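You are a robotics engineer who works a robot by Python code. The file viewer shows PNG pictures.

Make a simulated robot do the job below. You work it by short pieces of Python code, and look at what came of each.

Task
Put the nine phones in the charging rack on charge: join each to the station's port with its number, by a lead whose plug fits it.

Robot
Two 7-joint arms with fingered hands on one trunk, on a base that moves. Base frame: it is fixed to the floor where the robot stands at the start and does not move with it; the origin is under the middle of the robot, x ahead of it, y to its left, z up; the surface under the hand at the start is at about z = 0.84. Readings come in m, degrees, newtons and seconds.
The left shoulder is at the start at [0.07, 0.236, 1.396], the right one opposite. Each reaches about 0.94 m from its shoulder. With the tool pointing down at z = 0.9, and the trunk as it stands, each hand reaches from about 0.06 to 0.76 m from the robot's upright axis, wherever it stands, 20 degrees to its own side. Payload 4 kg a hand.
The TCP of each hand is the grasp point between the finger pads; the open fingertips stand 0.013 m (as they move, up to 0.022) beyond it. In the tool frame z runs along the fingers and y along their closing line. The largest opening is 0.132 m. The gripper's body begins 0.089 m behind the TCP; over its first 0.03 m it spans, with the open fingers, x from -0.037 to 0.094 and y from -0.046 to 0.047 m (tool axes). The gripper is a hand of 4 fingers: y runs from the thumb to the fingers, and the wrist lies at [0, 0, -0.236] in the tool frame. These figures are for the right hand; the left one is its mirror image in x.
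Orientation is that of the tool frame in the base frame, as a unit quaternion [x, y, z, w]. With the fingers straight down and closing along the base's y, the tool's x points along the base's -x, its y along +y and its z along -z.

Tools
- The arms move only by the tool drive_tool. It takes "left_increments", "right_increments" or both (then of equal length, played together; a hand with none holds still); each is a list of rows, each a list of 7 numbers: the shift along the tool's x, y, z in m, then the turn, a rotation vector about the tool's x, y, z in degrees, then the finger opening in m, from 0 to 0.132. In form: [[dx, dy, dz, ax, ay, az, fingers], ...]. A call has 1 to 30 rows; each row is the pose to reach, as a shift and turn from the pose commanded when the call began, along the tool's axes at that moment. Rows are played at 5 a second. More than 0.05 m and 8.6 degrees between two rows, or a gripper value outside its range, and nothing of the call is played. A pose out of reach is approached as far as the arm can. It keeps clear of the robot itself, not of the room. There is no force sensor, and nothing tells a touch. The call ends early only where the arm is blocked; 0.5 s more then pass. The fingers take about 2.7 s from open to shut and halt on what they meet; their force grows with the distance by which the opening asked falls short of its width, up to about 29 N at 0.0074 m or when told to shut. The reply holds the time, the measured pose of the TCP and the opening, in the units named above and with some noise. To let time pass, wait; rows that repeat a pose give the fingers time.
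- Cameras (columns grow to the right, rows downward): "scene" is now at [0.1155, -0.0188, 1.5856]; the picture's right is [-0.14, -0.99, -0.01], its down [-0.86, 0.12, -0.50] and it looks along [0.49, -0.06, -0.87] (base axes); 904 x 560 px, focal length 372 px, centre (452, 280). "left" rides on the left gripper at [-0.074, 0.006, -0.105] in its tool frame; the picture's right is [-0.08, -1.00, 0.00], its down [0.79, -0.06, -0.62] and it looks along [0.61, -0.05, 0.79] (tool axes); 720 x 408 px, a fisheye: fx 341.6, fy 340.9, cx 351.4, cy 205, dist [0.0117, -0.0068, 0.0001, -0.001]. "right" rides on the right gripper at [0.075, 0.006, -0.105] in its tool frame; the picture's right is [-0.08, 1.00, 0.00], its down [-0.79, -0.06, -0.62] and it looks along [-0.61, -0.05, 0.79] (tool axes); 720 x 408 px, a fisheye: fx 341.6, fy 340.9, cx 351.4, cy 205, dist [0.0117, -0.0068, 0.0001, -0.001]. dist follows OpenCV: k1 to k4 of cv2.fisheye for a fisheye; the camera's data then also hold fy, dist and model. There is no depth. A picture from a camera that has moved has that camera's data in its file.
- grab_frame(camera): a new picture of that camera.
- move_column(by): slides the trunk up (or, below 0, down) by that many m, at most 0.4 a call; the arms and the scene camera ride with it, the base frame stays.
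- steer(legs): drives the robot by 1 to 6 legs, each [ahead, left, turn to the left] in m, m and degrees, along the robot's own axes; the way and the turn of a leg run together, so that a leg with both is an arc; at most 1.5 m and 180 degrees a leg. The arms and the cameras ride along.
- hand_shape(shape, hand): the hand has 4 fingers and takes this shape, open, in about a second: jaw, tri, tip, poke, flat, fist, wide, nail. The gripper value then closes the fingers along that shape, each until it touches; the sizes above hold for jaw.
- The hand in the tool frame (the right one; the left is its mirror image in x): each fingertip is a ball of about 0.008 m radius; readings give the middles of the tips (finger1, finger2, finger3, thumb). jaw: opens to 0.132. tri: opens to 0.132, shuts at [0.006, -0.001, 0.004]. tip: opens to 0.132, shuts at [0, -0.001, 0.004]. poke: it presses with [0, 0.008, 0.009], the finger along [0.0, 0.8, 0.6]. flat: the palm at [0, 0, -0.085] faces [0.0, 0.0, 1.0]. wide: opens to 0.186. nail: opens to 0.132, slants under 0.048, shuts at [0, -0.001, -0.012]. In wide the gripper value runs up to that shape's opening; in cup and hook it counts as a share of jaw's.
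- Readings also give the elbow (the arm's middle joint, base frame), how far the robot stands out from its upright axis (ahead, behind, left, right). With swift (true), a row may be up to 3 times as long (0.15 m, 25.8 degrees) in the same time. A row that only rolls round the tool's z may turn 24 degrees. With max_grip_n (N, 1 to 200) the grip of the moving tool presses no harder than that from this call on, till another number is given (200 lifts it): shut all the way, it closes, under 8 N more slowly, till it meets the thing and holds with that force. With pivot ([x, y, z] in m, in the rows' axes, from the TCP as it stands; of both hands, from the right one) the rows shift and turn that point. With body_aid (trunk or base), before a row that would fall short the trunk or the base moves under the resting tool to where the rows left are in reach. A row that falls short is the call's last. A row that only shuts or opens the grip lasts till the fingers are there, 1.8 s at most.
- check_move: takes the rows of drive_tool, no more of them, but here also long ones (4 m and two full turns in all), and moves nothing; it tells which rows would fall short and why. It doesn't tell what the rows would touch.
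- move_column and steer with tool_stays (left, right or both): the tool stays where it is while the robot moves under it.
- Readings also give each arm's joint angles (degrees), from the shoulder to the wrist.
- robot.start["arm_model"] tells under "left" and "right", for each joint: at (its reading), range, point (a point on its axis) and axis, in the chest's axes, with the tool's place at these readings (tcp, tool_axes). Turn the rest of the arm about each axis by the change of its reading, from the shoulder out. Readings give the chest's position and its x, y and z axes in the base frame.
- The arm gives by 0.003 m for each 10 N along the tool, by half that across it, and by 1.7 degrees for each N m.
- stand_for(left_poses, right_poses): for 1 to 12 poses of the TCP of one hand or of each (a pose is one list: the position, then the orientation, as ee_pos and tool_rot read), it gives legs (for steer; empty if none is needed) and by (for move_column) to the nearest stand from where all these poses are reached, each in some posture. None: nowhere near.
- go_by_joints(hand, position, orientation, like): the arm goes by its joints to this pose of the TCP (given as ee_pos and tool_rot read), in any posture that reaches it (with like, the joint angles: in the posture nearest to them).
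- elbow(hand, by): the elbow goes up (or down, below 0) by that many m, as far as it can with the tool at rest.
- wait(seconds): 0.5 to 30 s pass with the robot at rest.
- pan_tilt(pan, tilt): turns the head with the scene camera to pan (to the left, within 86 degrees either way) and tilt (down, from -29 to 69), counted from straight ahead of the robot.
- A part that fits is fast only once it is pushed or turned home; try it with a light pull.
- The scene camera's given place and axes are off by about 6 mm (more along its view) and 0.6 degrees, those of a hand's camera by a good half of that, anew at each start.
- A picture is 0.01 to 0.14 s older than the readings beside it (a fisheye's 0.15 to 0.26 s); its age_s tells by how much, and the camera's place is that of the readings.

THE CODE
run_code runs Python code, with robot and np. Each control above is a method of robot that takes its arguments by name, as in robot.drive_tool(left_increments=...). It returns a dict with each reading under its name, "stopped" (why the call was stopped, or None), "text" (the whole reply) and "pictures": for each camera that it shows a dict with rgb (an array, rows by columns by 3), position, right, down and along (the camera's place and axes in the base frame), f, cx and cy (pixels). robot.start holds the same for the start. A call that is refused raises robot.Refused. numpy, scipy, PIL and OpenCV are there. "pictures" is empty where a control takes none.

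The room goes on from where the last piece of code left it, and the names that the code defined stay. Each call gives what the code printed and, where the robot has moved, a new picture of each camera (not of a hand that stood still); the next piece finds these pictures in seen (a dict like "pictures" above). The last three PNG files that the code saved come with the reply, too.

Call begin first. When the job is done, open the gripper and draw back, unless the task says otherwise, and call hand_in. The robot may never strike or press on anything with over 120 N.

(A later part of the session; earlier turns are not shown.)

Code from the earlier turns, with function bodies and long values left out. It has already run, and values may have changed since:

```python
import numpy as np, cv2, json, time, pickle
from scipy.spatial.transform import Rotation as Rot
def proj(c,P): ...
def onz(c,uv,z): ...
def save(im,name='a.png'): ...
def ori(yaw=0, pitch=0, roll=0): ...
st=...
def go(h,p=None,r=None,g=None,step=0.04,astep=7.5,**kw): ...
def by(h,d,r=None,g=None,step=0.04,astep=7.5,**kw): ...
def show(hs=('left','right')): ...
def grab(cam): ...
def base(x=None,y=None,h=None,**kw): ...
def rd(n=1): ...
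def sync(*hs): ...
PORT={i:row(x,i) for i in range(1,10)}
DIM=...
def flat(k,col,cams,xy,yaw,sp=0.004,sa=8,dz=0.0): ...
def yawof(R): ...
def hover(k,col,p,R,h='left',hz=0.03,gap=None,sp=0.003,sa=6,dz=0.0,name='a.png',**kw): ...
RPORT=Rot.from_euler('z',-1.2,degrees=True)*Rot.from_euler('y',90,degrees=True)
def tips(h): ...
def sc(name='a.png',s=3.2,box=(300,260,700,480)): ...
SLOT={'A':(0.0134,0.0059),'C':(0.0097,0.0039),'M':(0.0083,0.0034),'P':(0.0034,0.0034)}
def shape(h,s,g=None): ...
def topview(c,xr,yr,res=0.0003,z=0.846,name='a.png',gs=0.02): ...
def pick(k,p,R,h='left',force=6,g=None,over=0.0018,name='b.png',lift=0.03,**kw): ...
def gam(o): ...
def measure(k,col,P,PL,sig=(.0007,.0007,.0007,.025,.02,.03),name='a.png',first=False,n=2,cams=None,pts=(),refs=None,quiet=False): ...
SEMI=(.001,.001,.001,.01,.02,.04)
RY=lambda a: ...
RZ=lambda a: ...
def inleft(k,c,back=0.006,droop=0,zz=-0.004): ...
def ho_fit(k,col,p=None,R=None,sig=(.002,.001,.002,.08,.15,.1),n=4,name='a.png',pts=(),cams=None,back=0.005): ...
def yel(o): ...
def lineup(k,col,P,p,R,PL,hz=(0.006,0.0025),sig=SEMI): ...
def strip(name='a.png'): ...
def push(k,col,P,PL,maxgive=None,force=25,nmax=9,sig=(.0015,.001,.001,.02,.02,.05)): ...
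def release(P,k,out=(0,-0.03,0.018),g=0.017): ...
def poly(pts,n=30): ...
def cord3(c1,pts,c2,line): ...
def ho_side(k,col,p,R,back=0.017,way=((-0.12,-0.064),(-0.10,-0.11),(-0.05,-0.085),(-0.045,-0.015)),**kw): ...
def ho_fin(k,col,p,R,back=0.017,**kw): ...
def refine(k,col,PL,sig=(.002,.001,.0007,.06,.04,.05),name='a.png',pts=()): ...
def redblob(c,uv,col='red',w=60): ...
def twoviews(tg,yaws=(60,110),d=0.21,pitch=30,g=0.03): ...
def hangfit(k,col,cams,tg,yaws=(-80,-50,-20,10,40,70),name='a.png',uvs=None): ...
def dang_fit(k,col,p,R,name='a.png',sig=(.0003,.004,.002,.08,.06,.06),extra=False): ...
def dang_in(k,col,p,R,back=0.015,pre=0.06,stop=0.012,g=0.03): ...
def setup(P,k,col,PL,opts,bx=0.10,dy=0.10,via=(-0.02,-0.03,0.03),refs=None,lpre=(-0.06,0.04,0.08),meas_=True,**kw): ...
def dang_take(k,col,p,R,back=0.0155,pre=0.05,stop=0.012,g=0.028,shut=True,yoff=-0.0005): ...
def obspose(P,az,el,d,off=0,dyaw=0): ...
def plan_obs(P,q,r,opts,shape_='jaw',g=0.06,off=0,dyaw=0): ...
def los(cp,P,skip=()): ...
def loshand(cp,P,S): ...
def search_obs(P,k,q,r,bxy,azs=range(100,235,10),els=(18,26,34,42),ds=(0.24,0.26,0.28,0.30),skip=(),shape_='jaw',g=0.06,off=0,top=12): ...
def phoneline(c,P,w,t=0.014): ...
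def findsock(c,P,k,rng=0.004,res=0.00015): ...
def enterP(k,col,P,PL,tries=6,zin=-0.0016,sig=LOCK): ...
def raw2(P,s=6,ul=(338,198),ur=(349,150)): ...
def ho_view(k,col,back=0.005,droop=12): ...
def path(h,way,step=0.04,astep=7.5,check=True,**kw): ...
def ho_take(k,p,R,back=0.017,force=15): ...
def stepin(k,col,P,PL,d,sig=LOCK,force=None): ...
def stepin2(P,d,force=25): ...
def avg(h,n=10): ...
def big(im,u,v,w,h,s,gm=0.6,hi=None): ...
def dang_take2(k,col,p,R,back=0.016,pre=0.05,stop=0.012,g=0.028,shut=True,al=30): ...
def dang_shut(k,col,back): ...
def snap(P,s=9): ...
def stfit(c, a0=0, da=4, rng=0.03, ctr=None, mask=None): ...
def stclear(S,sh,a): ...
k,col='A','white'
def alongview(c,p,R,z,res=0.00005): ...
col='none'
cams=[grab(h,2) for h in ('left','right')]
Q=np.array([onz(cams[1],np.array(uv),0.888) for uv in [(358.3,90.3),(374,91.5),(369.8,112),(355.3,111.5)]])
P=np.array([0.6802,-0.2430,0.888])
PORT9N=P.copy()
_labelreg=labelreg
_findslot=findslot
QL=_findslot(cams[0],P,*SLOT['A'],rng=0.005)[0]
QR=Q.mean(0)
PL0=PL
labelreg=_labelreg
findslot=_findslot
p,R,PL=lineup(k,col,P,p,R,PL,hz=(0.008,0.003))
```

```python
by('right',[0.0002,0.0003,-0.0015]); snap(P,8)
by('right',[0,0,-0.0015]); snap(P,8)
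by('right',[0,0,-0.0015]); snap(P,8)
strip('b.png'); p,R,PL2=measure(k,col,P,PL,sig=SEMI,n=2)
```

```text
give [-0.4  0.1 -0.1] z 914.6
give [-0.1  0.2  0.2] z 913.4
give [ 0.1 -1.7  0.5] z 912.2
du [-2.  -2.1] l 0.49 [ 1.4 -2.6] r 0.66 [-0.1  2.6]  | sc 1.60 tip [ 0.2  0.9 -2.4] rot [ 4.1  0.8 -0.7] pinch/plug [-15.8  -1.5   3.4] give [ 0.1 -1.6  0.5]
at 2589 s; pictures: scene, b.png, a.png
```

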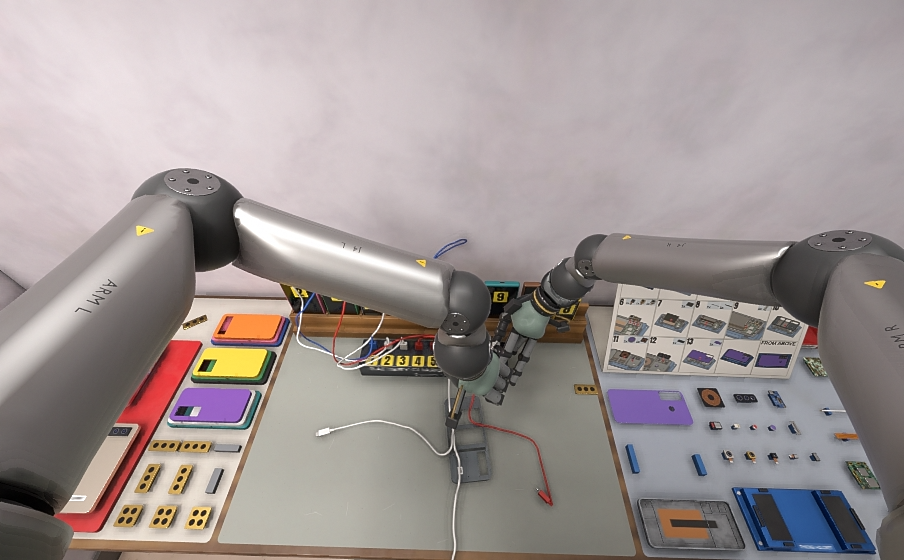

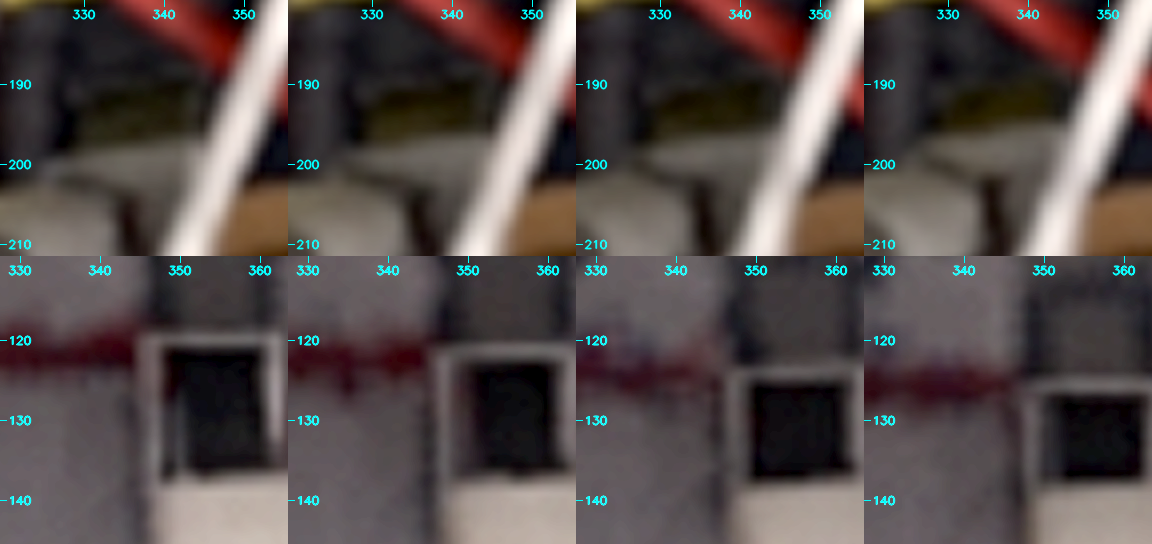

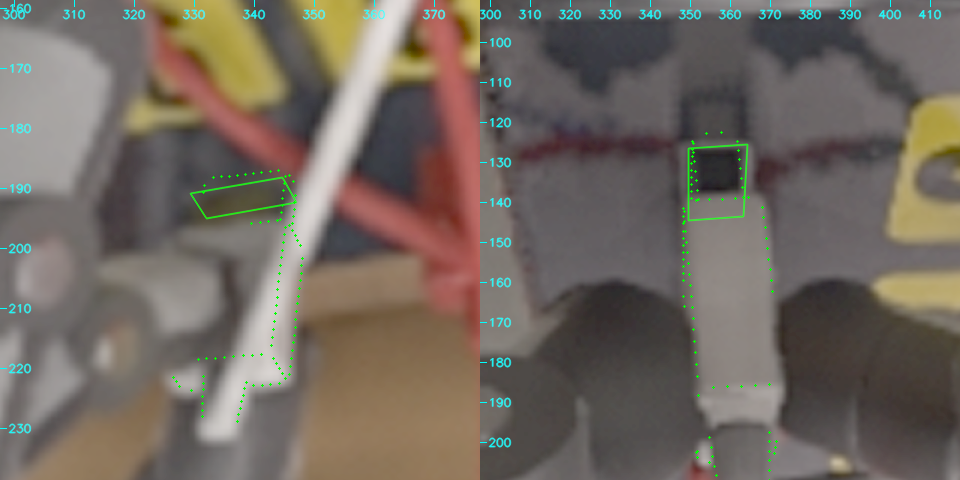

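```python
by('right',[0,0.0012,-0.0005]); measure(k,col,P,PL,sig=SEMI,n=1,name=None)
PL=push(k,col,P,PL,maxgive=0.008); strip('b.png'); save(gam(st.ov),'a.png')
```

```text
du [-1.5 -1.4] l 0.53 [ 3.7 -2.1] r 0.68 [-1.8  2. ]  | sc 1.53 tip [ 0.3  1.5 -1.2] rot [ 0.4  1.9 -0.4] pinch/plug [-13.4  -2.1   3.4] give [ 3.4 -0.9  0.4]
du [-2.  -2.1] l 0.49 [ 1.4 -2.5] r 0.67 [-0.5  3. ]  | sc 1.49 tip [ 0.4  0.8 -3.1] rot [ 3.6  1.2 -1.5] pinch/plug [-14.9  -1.    3.5] give [ 1.2 -2.3  2.2]
du [-1.5 -1.4] l 0.49 [ 1.1 -2.3] r 0.64 [-0.4  1.4]  | sc 1.50 tip [ 0.3  3.1 -5. ] rot [ 5.5  2.2 -2.7] pinch/plug [-15.4  -0.9   3.5] give [ 0.8 -0.9  2.8]
du [-1.6 -1.3] l 0.48 [ 1.2 -2.4] r 0.63 [-0.4  0.6]  | sc 1.46 tip [ 0.7  3.  -5.3] rot [ 4.7  2.2 -2.6] pinch/plug [-15.4  -0.9   3.5] give [ 1.9 -0.8  5.3]
du [-1.  -1.3] l 0.53 [ 3.2 -2.1] r 0.70 [-1.2  2.5]  | sc 1.52 tip [ 0.7  5.  -3.3] rot [ 4.3  1.8 -3.9] pinch/plug [-12.6  -2.5   3.6] give [ 2.2 -1.6  5.5]
du [-1.9 -1.5] l 0.43 [ 1.  -2.3] r 0.64 [-0.9  1. ]  | sc 1.36 tip [ 0.8  4.8 -8.4] rot [ 4.5  1.2 -3.9] pinch/plug [-14.1  -1.4   3.8] give [ 1.5 -2.   4.5]
du [-1.6 -1.6] l 0.43 [ 1.2 -2.2] r 0.65 [-0.9  1.1]  | sc 1.36 tip [ 1.   4.6 -8.6] rot [ 4.9  1.2 -3.9] pinch/plug [-13.8  -1.2   3.8] give [ 1.8 -2.1  6. ]
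du [-1.5 -4. ] l 0.41 [ 1.2 -2.2] r 0.70 [-0.4  2.4]  | sc 1.35 tip [ 0.3  3.3 -9.1] rot [ 2.6  1.3 -3.5] pinch/plug [-13.2  -0.7   3.9] give [ 1.5 -2.   6.5]
du [-2.1 -7.6] l 0.40 [ 1.3 -2.2] r 0.65 [-0.3  2. ]  | sc 1.39 tip [ 0.3  3.  -9.6] rot [ 2.9  2.  -2.8] pinch/plug [-13.8  -1.1   4.3] give [ 1.6 -2.1  8.5]
at 2598 s; pictures: scene, right, b.png, a.png
```

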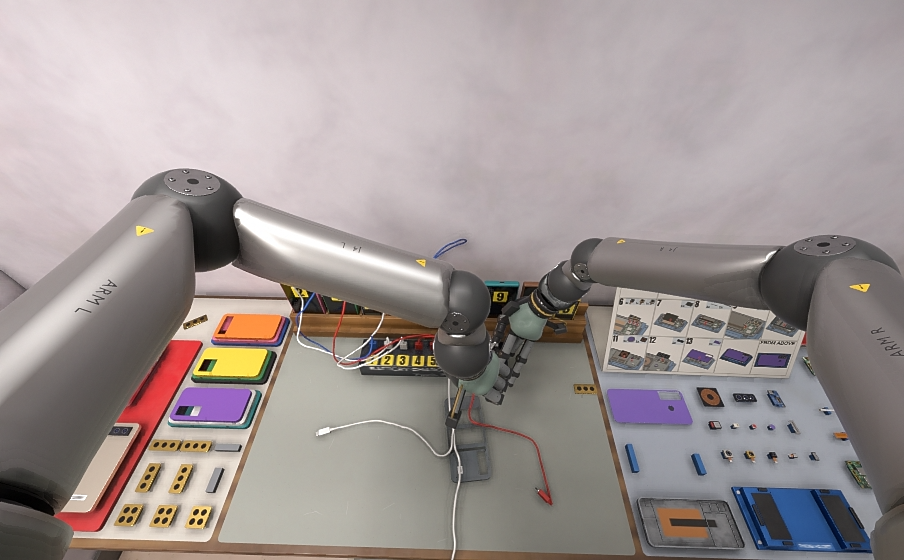

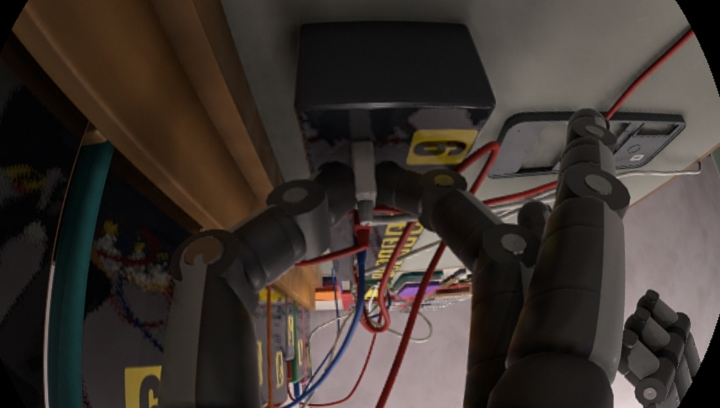

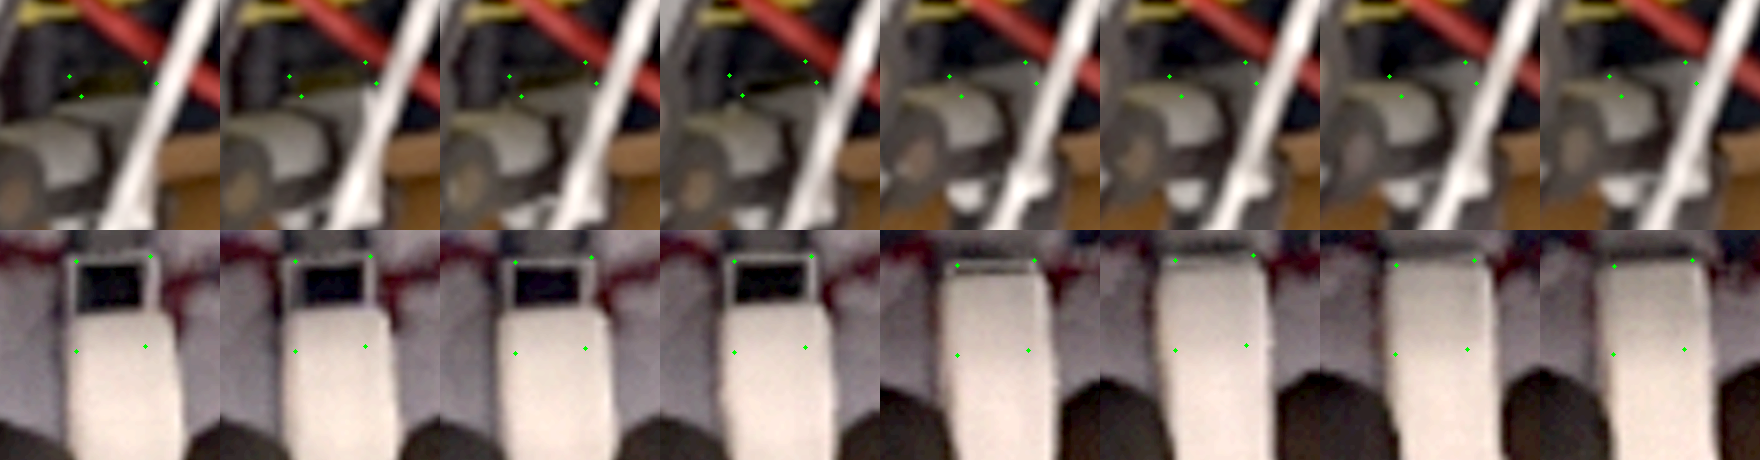

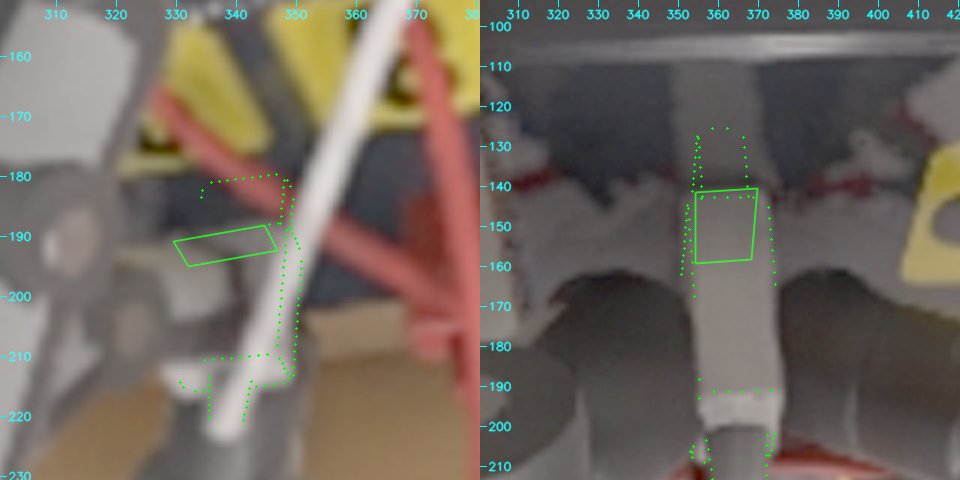

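```python
release(P,'A',g=0.0135); st.port.add(9); PORT[9]=PORT9N; show()
```

```text
left T [ 0.5668 -0.1888  0.9761] err mm [ 0.3 -3.1 -1.2] deg [ 0.3 -0.  -0. ] gap 0.0598 J [86.6, 7.6, -112.4, 105.2, -63.0, -27.6, 71.5] elb [0.51 0.1  1.39]
right T [ 0.6853 -0.2714  0.9214] err mm [ 2.  -0.4 -0.7] deg [-0.1  0.   0. ] gap 0.0141 J [80.8, 32.6, -117.0, 74.0, -36.9, 23.1, -45.1] elb [ 0.47 -0.55  1.36]
at 2601 s; pictures: scene, right, b.png
```

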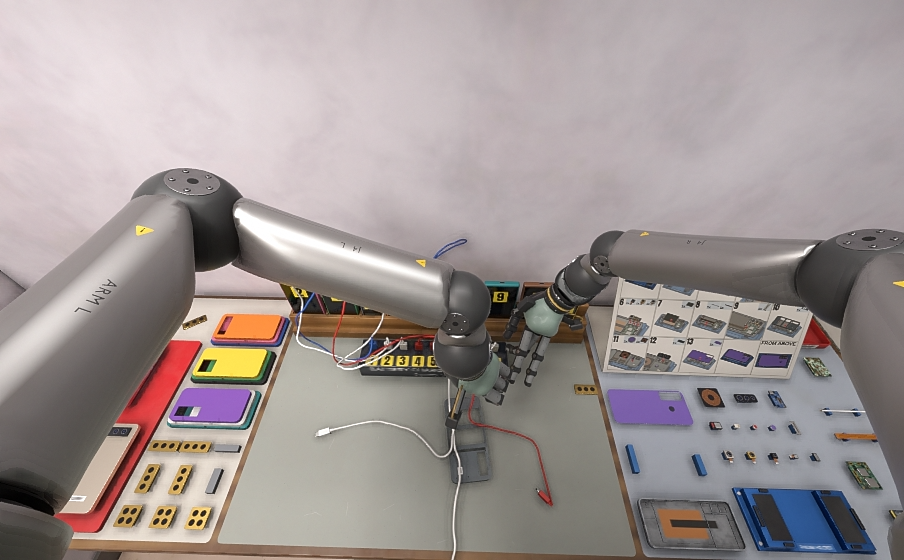

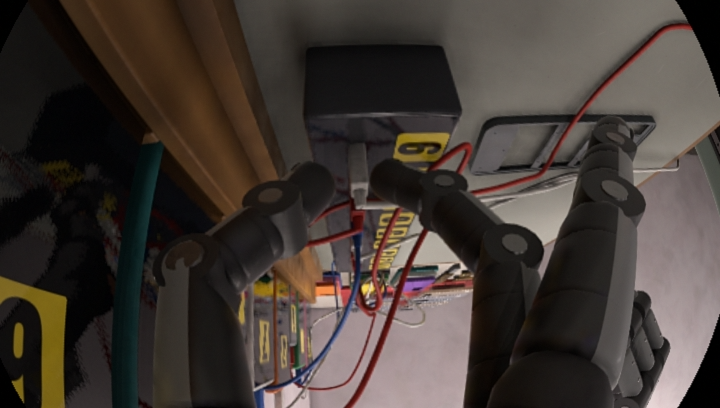

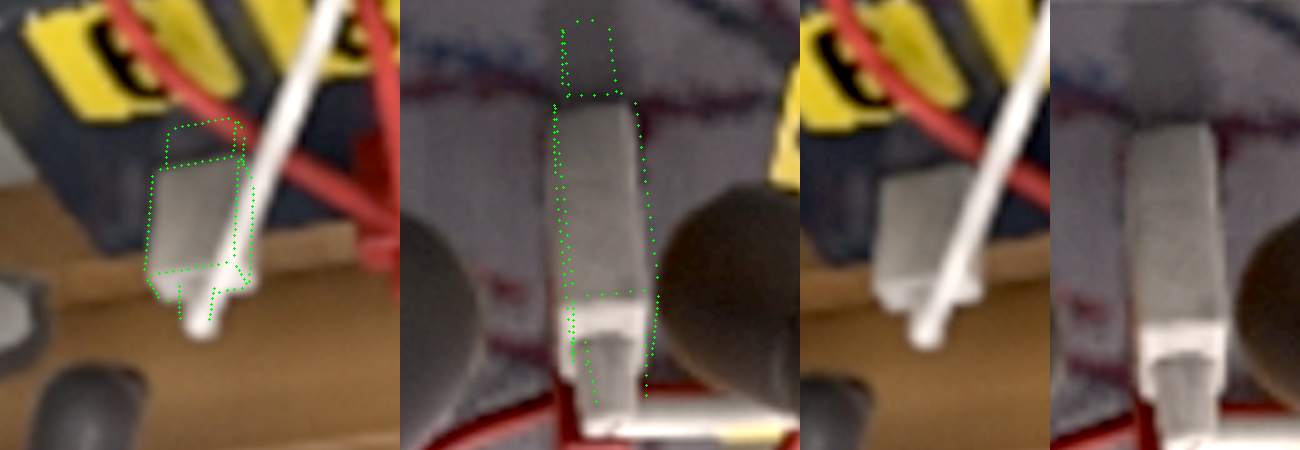

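```python
by('right',[-0.005,-0.025,0.025],step=0.012); by('right',[-0.03,-0.04,0.07],step=0.02); by('left',[-0.01,0.0,0.06],step=0.015); c=look('left')
by('left',[-0.02,0.05,0.05],step=0.02); go('right',[0.52,-0.40,1.12],ori(85,30),step=0.03)
print(base(-0.05,-0.07,0)); sync()
cS=grab('scene'); shape('left','nail',0.02)
go('left',[0.50,0.11,0.95],ori(100,0,3),step=0.03); c=look('left'); show()
topview(c,(0.42,0.58),(0.0,0.26),res=0.00025,z=0.846,name='a.png',gs=0.02)
```

```text
[-0.0473 -0.0747  0.2   ]
left T [0.5019 0.1147 0.9476] err mm [ 1.9  4.7 -2.4] deg [-0.   0.1 -0.1] gap 0.0203 J [92.9, 25.4, -126.0, 84.7, -56.5, 8.3, -20.1] elb [0.35 0.29 1.42]
right T [ 0.3735 -0.3272  1.1173] err mm [ 1.9  0.2 -1. ] deg [0.1 0.1 0.1] gap 0.014 J [105.3, 78.7, -112.4, 124.3, -58.4, 17.1, -36.7] elb [ 0.12 -0.64  1.44]
at 2619 s; pictures: scene, right, left, a.png
```

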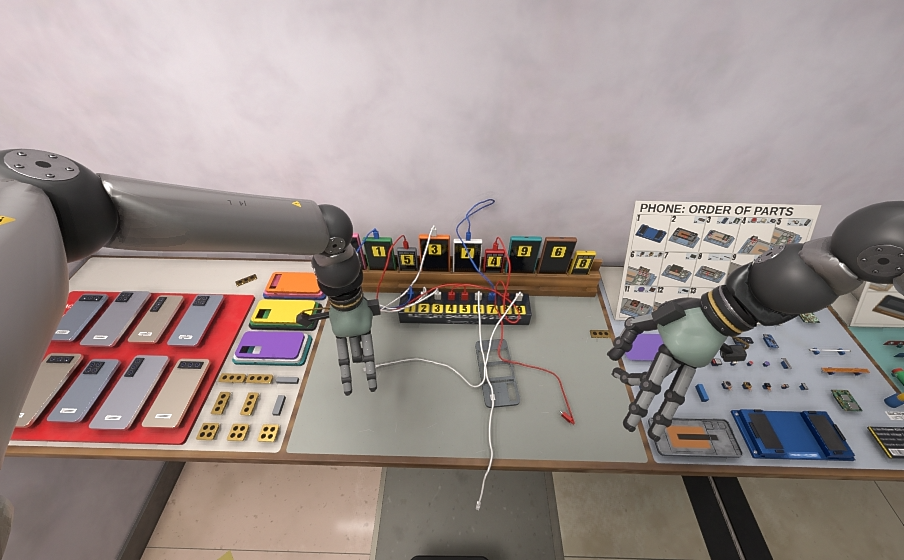

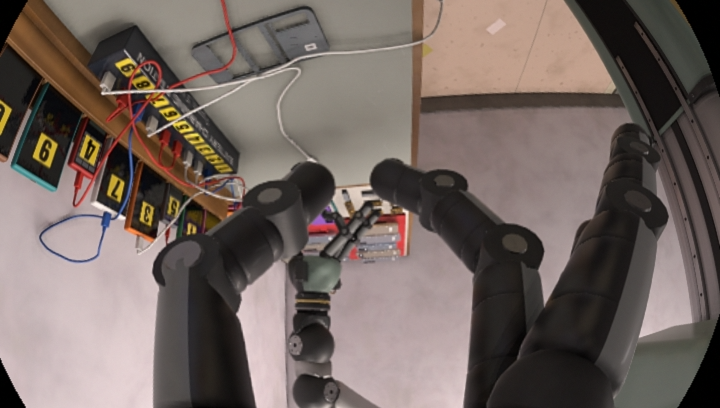

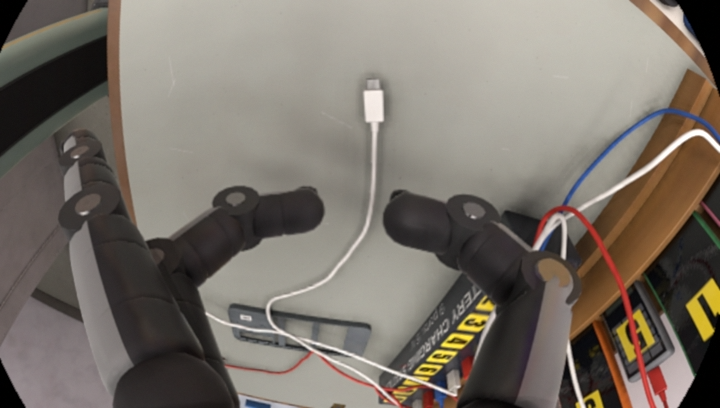

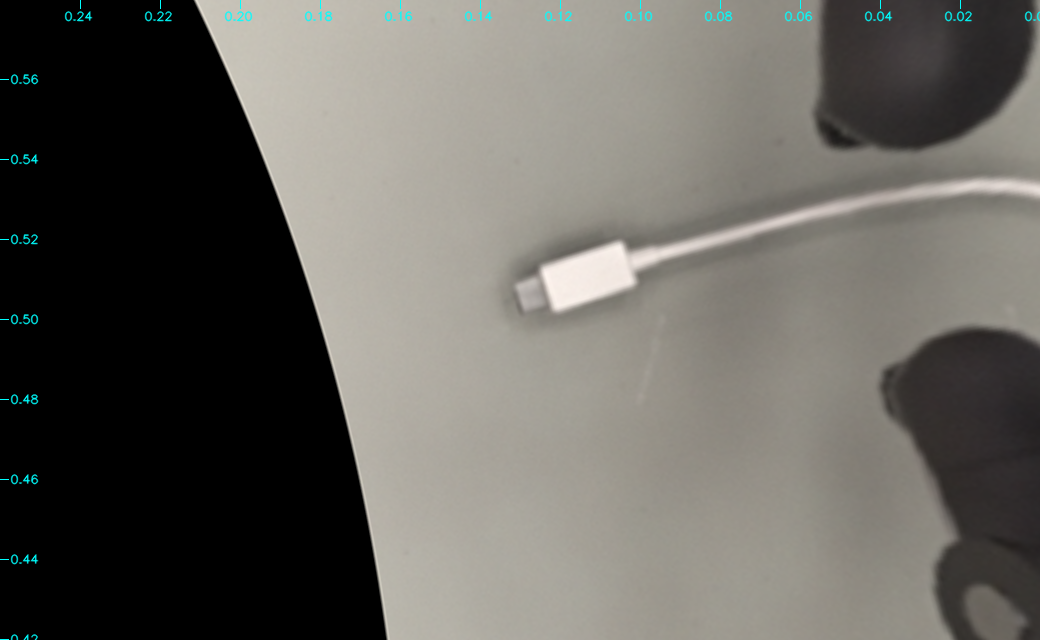

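```python
k,col='C','white'; p,R,s=flat(k,col,[c],(0.511,0.113),107,sp=0.002,sa=4); print(p,yawof(R),s)
p,R=hover(k,col,p,R,roll=3,back=0.004,gap=0.020)
pick(k,p,R,roll=3,back=0.004); print(tips('left')); show()
```

```text
[0.5076 0.1238 0.8455] 107.87933713561107 1.519526570632281
plug [0.5065 0.1246 0.8455] 108.1 score 1.15 moved [-1.   0.9  0. ]
down [-1.1  1.4  0.1] [0.5058 0.1219 0.8383] (0.0204, [[-23, 102, -12], [0, 18, -11], [24, 102, -11], [0, -20, -12]])
shut (0.0077, [[-23, 90, -2], [1, 10, -11], [22, 90, -3], [0, -15, -13]])
lifted (0.0077, [[-23, 84, 2], [1, 10, -11], [23, 77, 4], [0, -15, -13]])
(0.0077, [[-23, 84, 2], [1, 10, -11], [23, 77, 4], [0, -15, -13]])
left T [0.5071 0.1217 0.8674] err mm [ 0.2  1.1 -0.8] deg [-0.3 -0.   0.2] gap 0.0077 J [81.9, 22.9, -124.6, 72.4, -52.4, 6.3, -18.8] elb [0.35 0.27 1.35]
right T [ 0.373  -0.3269  1.1173] err mm [ 1.4  0.4 -1. ] deg [0.1 0.1 0.1] gap 0.014 J [105.5, 78.8, -112.3, 124.4, -58.6, 17.3, -36.6] elb [ 0.12 -0.65  1.43]
at 2627 s; pictures: scene, left, a.png, b.png
```

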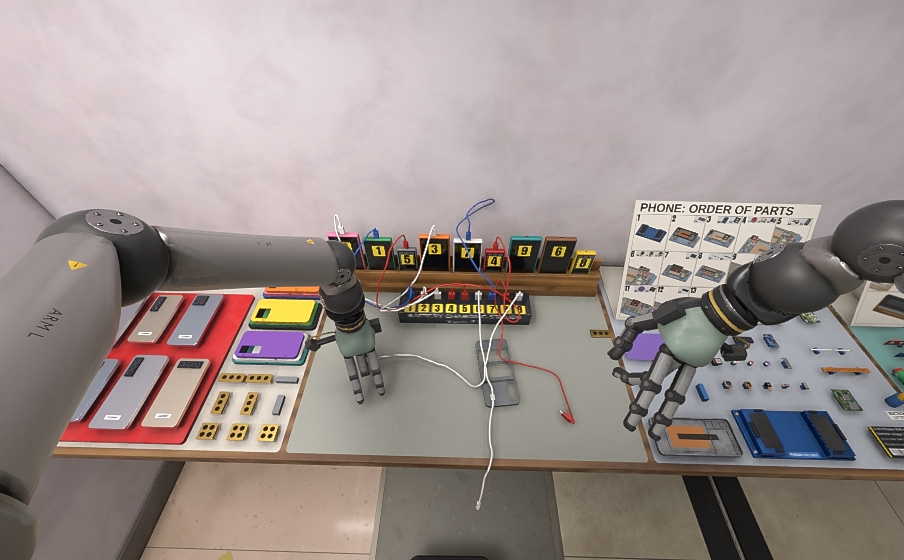

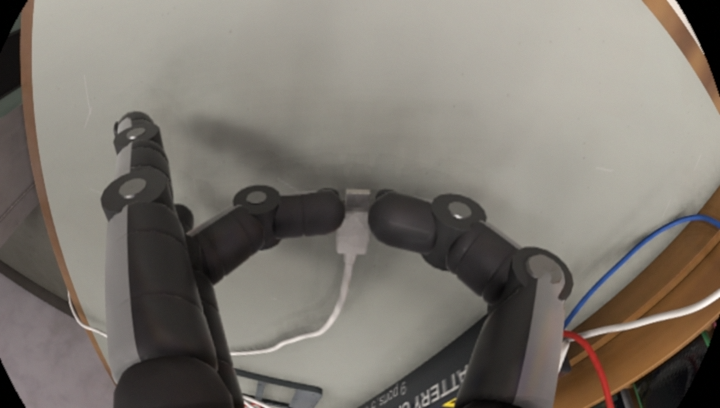

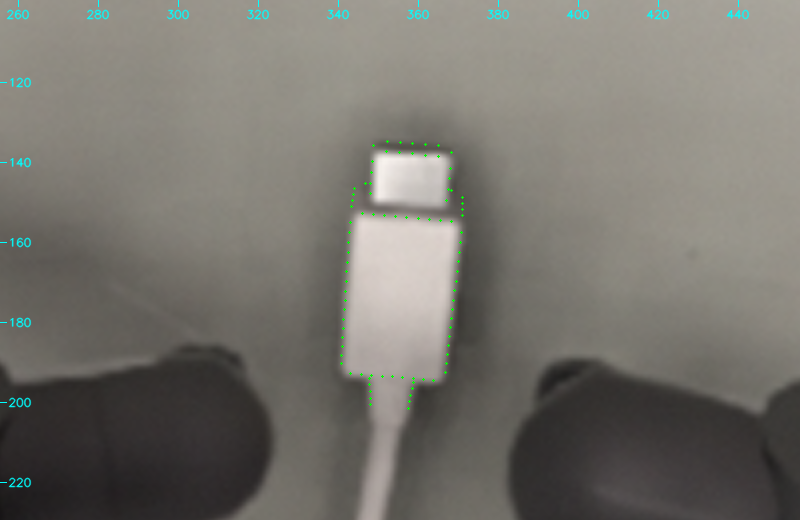

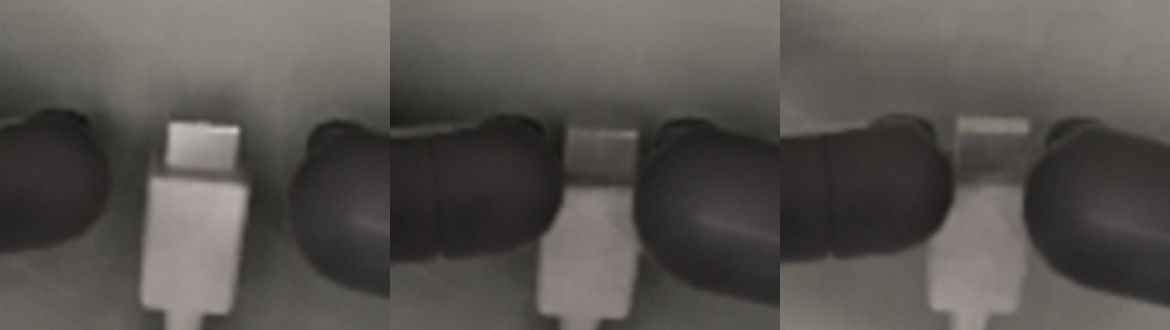

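```python
sync('left')
path('left',[([0.50,0.10,0.96],ori(95,0,2),None),([0.50,0.05,1.04],ori(65,0,1),None),([0.50,0.02,1.08],ori(38,0),None)],step=0.02,astep=6)
sync(); go('right',[0.38,-0.30,1.12],ori(85,35))
print(base(-0.02,-0.03,0,tool_stays='both')); sync()
c=look('left'); sc('b.png',s=3,box=(260,230,620,480)); print(tips('left')); col='none'
p,R=ho_view(k,col,back=0.004); show()
```

```text
[-0.021  -0.0304 -0.1   ]
(0.0073, [[-23, 84, 2], [1, 10, -11], [23, 77, 4], [0, -14, -12]])
plug [0.4976 0.0178 1.0859] [37.5 -8.6 10.2] sc 1.11 in left [ 1.9 -1.1 -5.5] right pinch in plug [-69.2 -77.   14.3]
left T [0.4982 0.0202 1.0804] err mm [-0.3  0.  -0.7] deg [-0.1 -0.1  0. ] gap 0.0072 J [109.4, 13.3, -120.2, 98.0, -62.0, 14.9, -58.7] elb [0.38 0.26 1.51]
right T [ 0.4899 -0.0898  1.0756] err mm [-0.1  2.4  1. ] deg [-0.1  0.1  0.1] gap 0.036 J [56.5, 51.2, -115.4, 96.5, 44.0, 29.9, -119.9] elb [ 0.24 -0.52  1.27]
at 2640 s; pictures: scene, right, left, b.png, a.png
```

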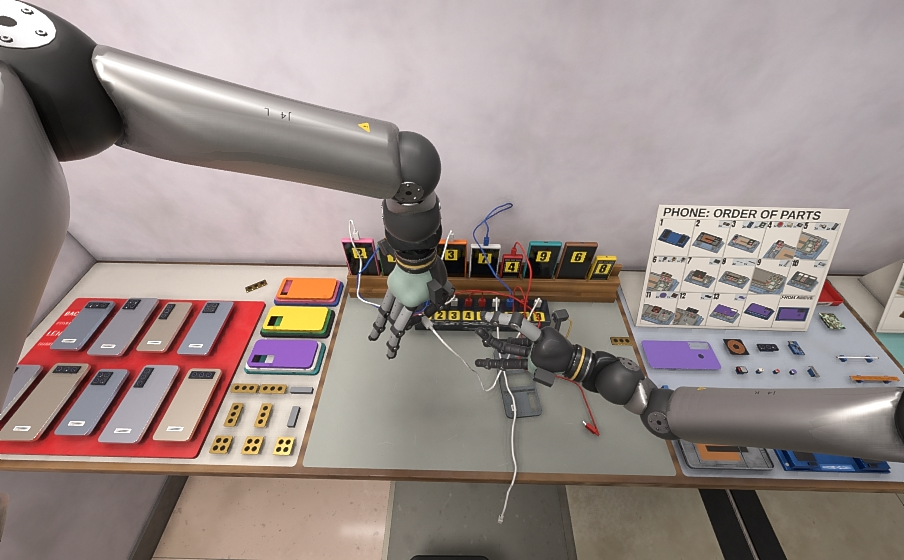

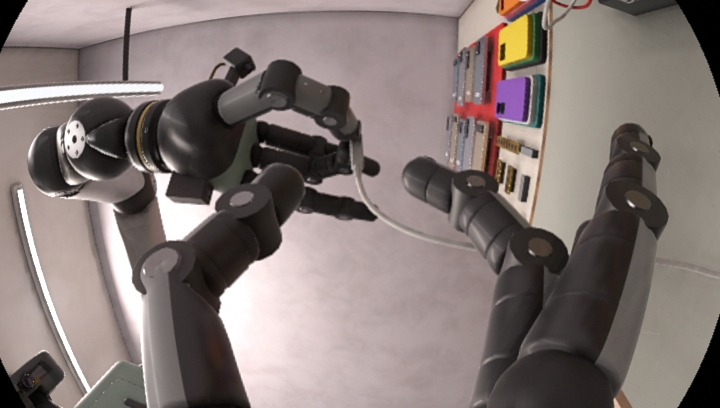

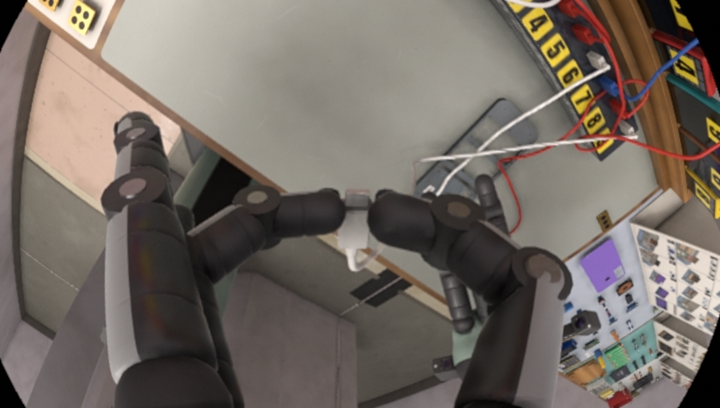

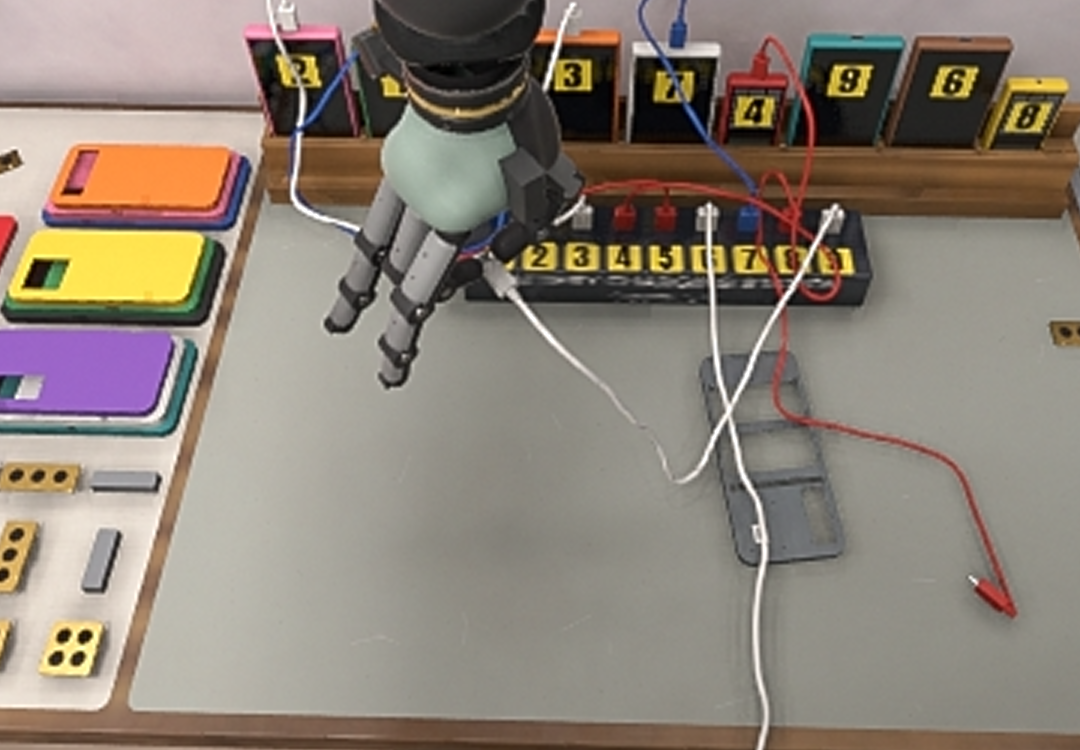

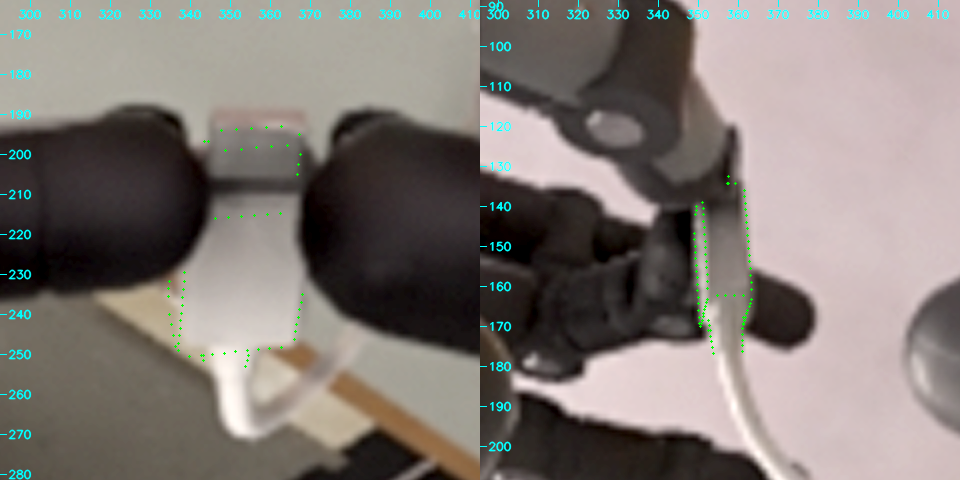

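```python
rd(); cams=[grab('left',2),grab('right',2)]
p,R=inleft(k,cams[0],0.0005,9,0.0) if True else None
D=DIM[k]; pts=[(0,[D['l'],D['w']/2,D['h']/2],(345.5,192.5)),(0,[D['l'],-D['w']/2,D['h']/2],(368.5,192.8)),(0,[-D['L'],D['W']/2,D['H']/2],(337,248.5)),(0,[-D['L'],-D['W']/2,D['H']/2],(366,248))]
print([np.round(proj(cams[0],p+R.apply(m)),1) for _,m,_2 in pts])
p,R=ho_fit(k,col,p,R,cams=cams,sig=(.0015,.001,.002,.05,.12,.05),n=4,pts=pts)
```

```text
[array([344.1, 183.6]), array([367. , 184.9]), array([335.7, 235.1]), array([364.4, 236.6])]
plug [0.4982 0.0179 1.084 ] [37.7 -3.6  4.4] sc 1.05 in left [ 1.3 -1.3 -3.7] right pinch in plug [-69.8 -77.8   2.4]
at 2641 s; pictures: scene, a.png
```

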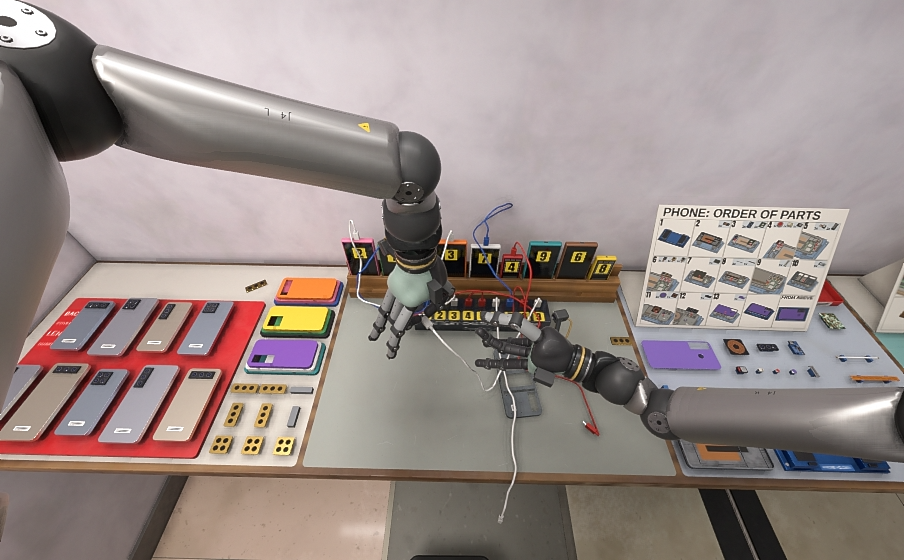

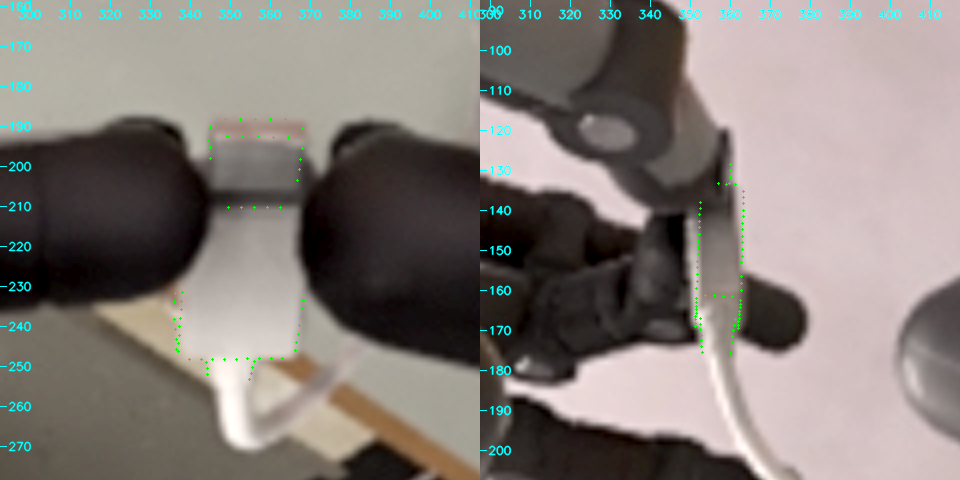

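```python
b=0.0165
p,R=ho_side(k,col,p,R,back=b,way=((-0.05,-0.075),(-0.033,-0.022))); show()
```

```text
plug [0.4984 0.0184 1.0845] [37.2 -5.5  1.7] sc 1.30 in left [ 0.9 -1.2 -4.2] right pinch in plug [-32.9 -21.2  -0.4]
left T [0.4981 0.0203 1.0804] err mm [-0.3  0.1 -0.7] deg [-0.1 -0.1 -0.1] gap 0.0069 J [109.4, 13.3, -120.2, 98.0, -62.0, 14.9, -58.7] elb [0.38 0.26 1.51]
right T [ 0.4832 -0.0226  1.0799] err mm [-0.7  1.1 -0.1] deg [-0.1 -0.1 -0.4] gap 0.03 J [56.1, 45.6, -113.5, 100.5, 39.6, 20.3, -119.0] elb [ 0.26 -0.5   1.25]
at 2644 s; pictures: scene, right, a.png
```

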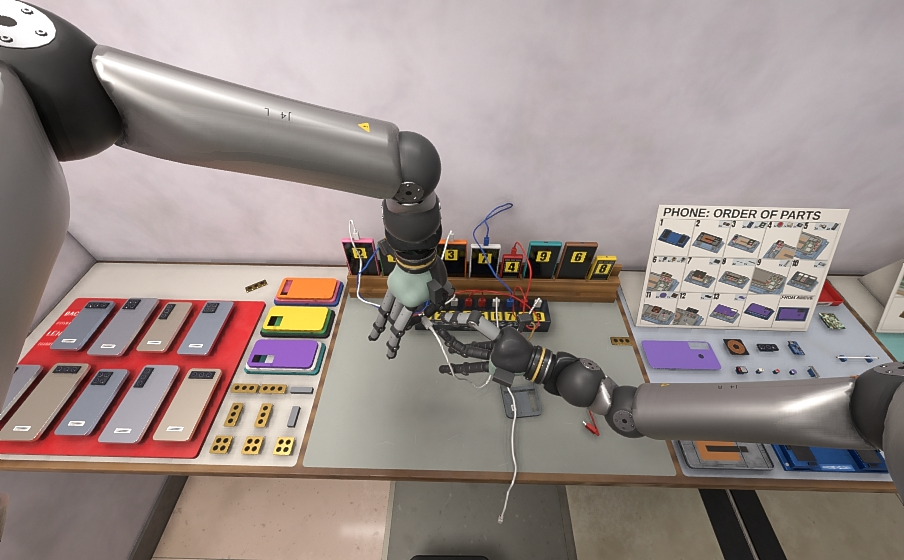

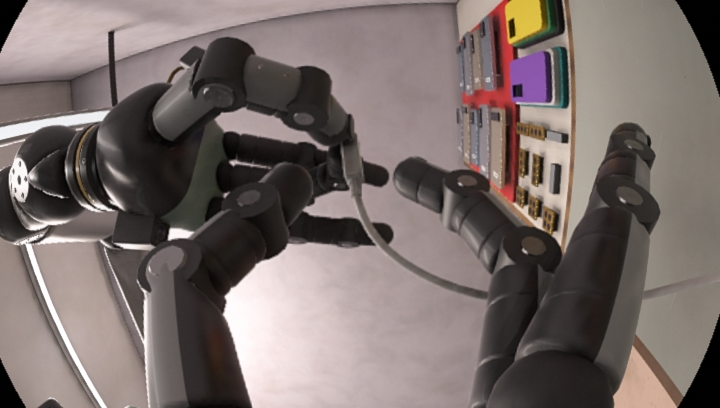

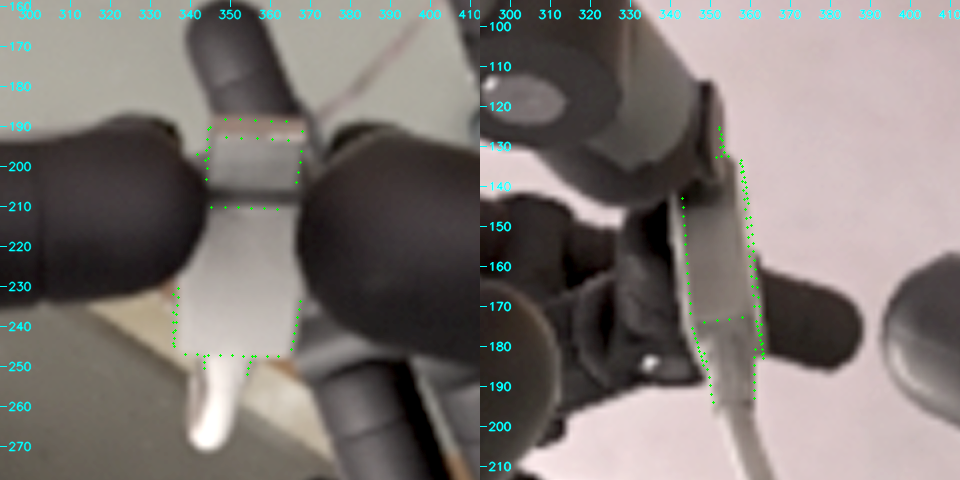

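```python
p,R=ho_fin(k,col,p,R,back=b); show(); print(tips('left'))
```

```text
plug [0.4991 0.0191 1.0852] [36.3 -7.4  1.1] sc 1.29 in left [ 0.1 -1.2 -4.9] right pinch in plug [-18.9  -0.2   0.2]
left T [0.4982 0.0205 1.0804] err mm [-0.3  0.3 -0.7] deg [-0.2 -0.1 -0.1] gap 0.0069 J [109.4, 13.3, -120.2, 98.0, -62.0, 14.9, -58.7] elb [0.38 0.26 1.51]
right T [0.4823 0.0026 1.0832] err mm [-1.3 -1.7  0.5] deg [ 0.3 -0.1  0.4] gap 0.0285 J [55.7, 42.2, -113.0, 99.7, 39.8, 18.3, -122.9] elb [ 0.27 -0.48  1.25]
(0.0069, [[-23, 84, 2], [0, 11, -11], [23, 77, 4], [0, -14, -12]])
at 2648 s; pictures: scene, right, a.png
```

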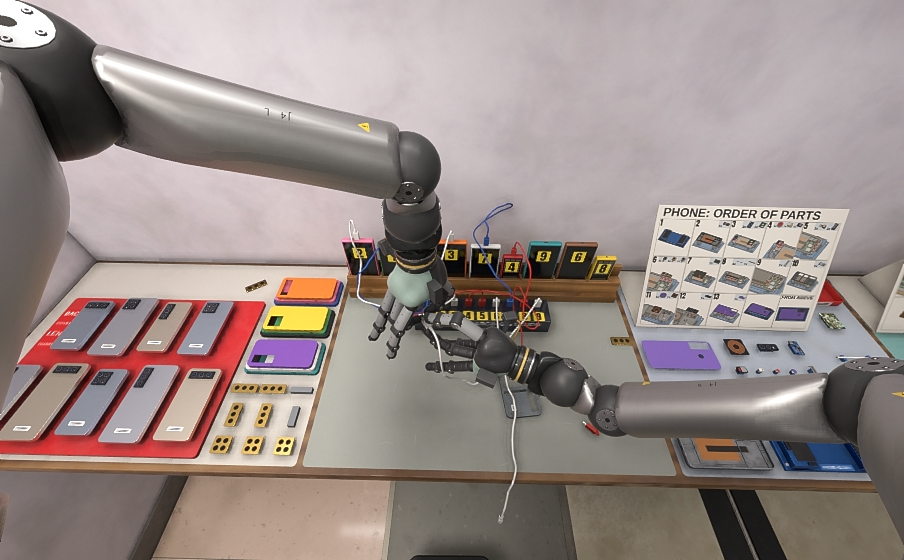

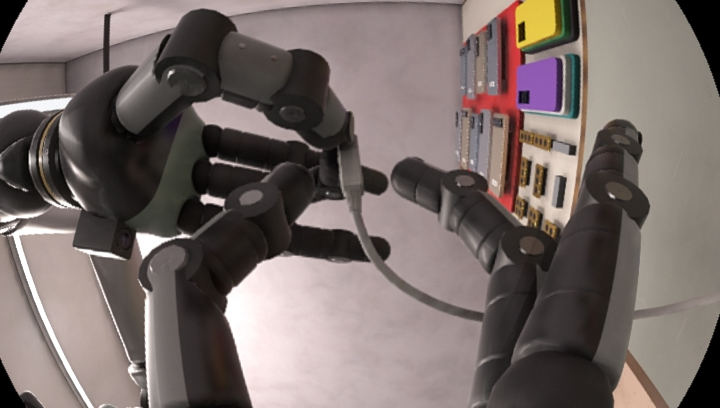

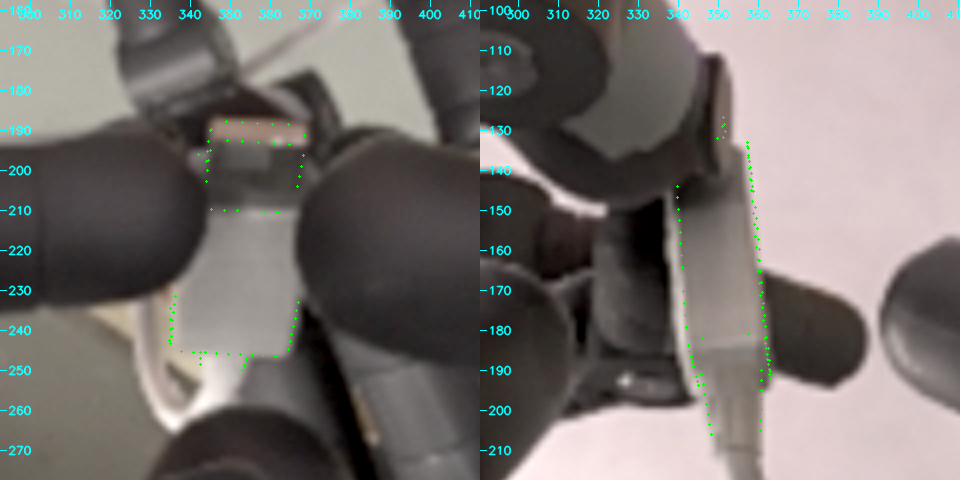

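```python
PL=ho_take(k,p,R,back=b)
if PL is not None: PL=refine(k,col,PL,sig=(.002,.001,.001,.1,.05,.02))
show()
```

```text
(0.0125, [[23, 80, 3], [0, 9, 3], [-22, 87, 0], [0, -12, 1]])
sc 0.72 pinch/plug [-14.2   1.1  -0. ] turn [ 1.5  5.1 -0.6] axis in tool [0.53 0.03 0.85]
left T [0.53   0.0808 1.1326] err mm [-2.5 -1.7 -1.5] deg [-0.  -0.2 -0.1] gap 0.0348 J [115.4, 20.3, -121.5, 96.4, -65.1, 20.9, -67.9] elb [0.36 0.3  1.54]
right T [0.486  0.0066 1.0829] err mm [0.6 0.7 0.1] deg [ 0.3 -0.1  0.4] gap 0.0121 J [55.8, 41.8, -112.8, 99.4, 39.6, 18.1, -122.7] elb [ 0.27 -0.48  1.25]
at 2659 s; pictures: scene, right, left, a.png
```

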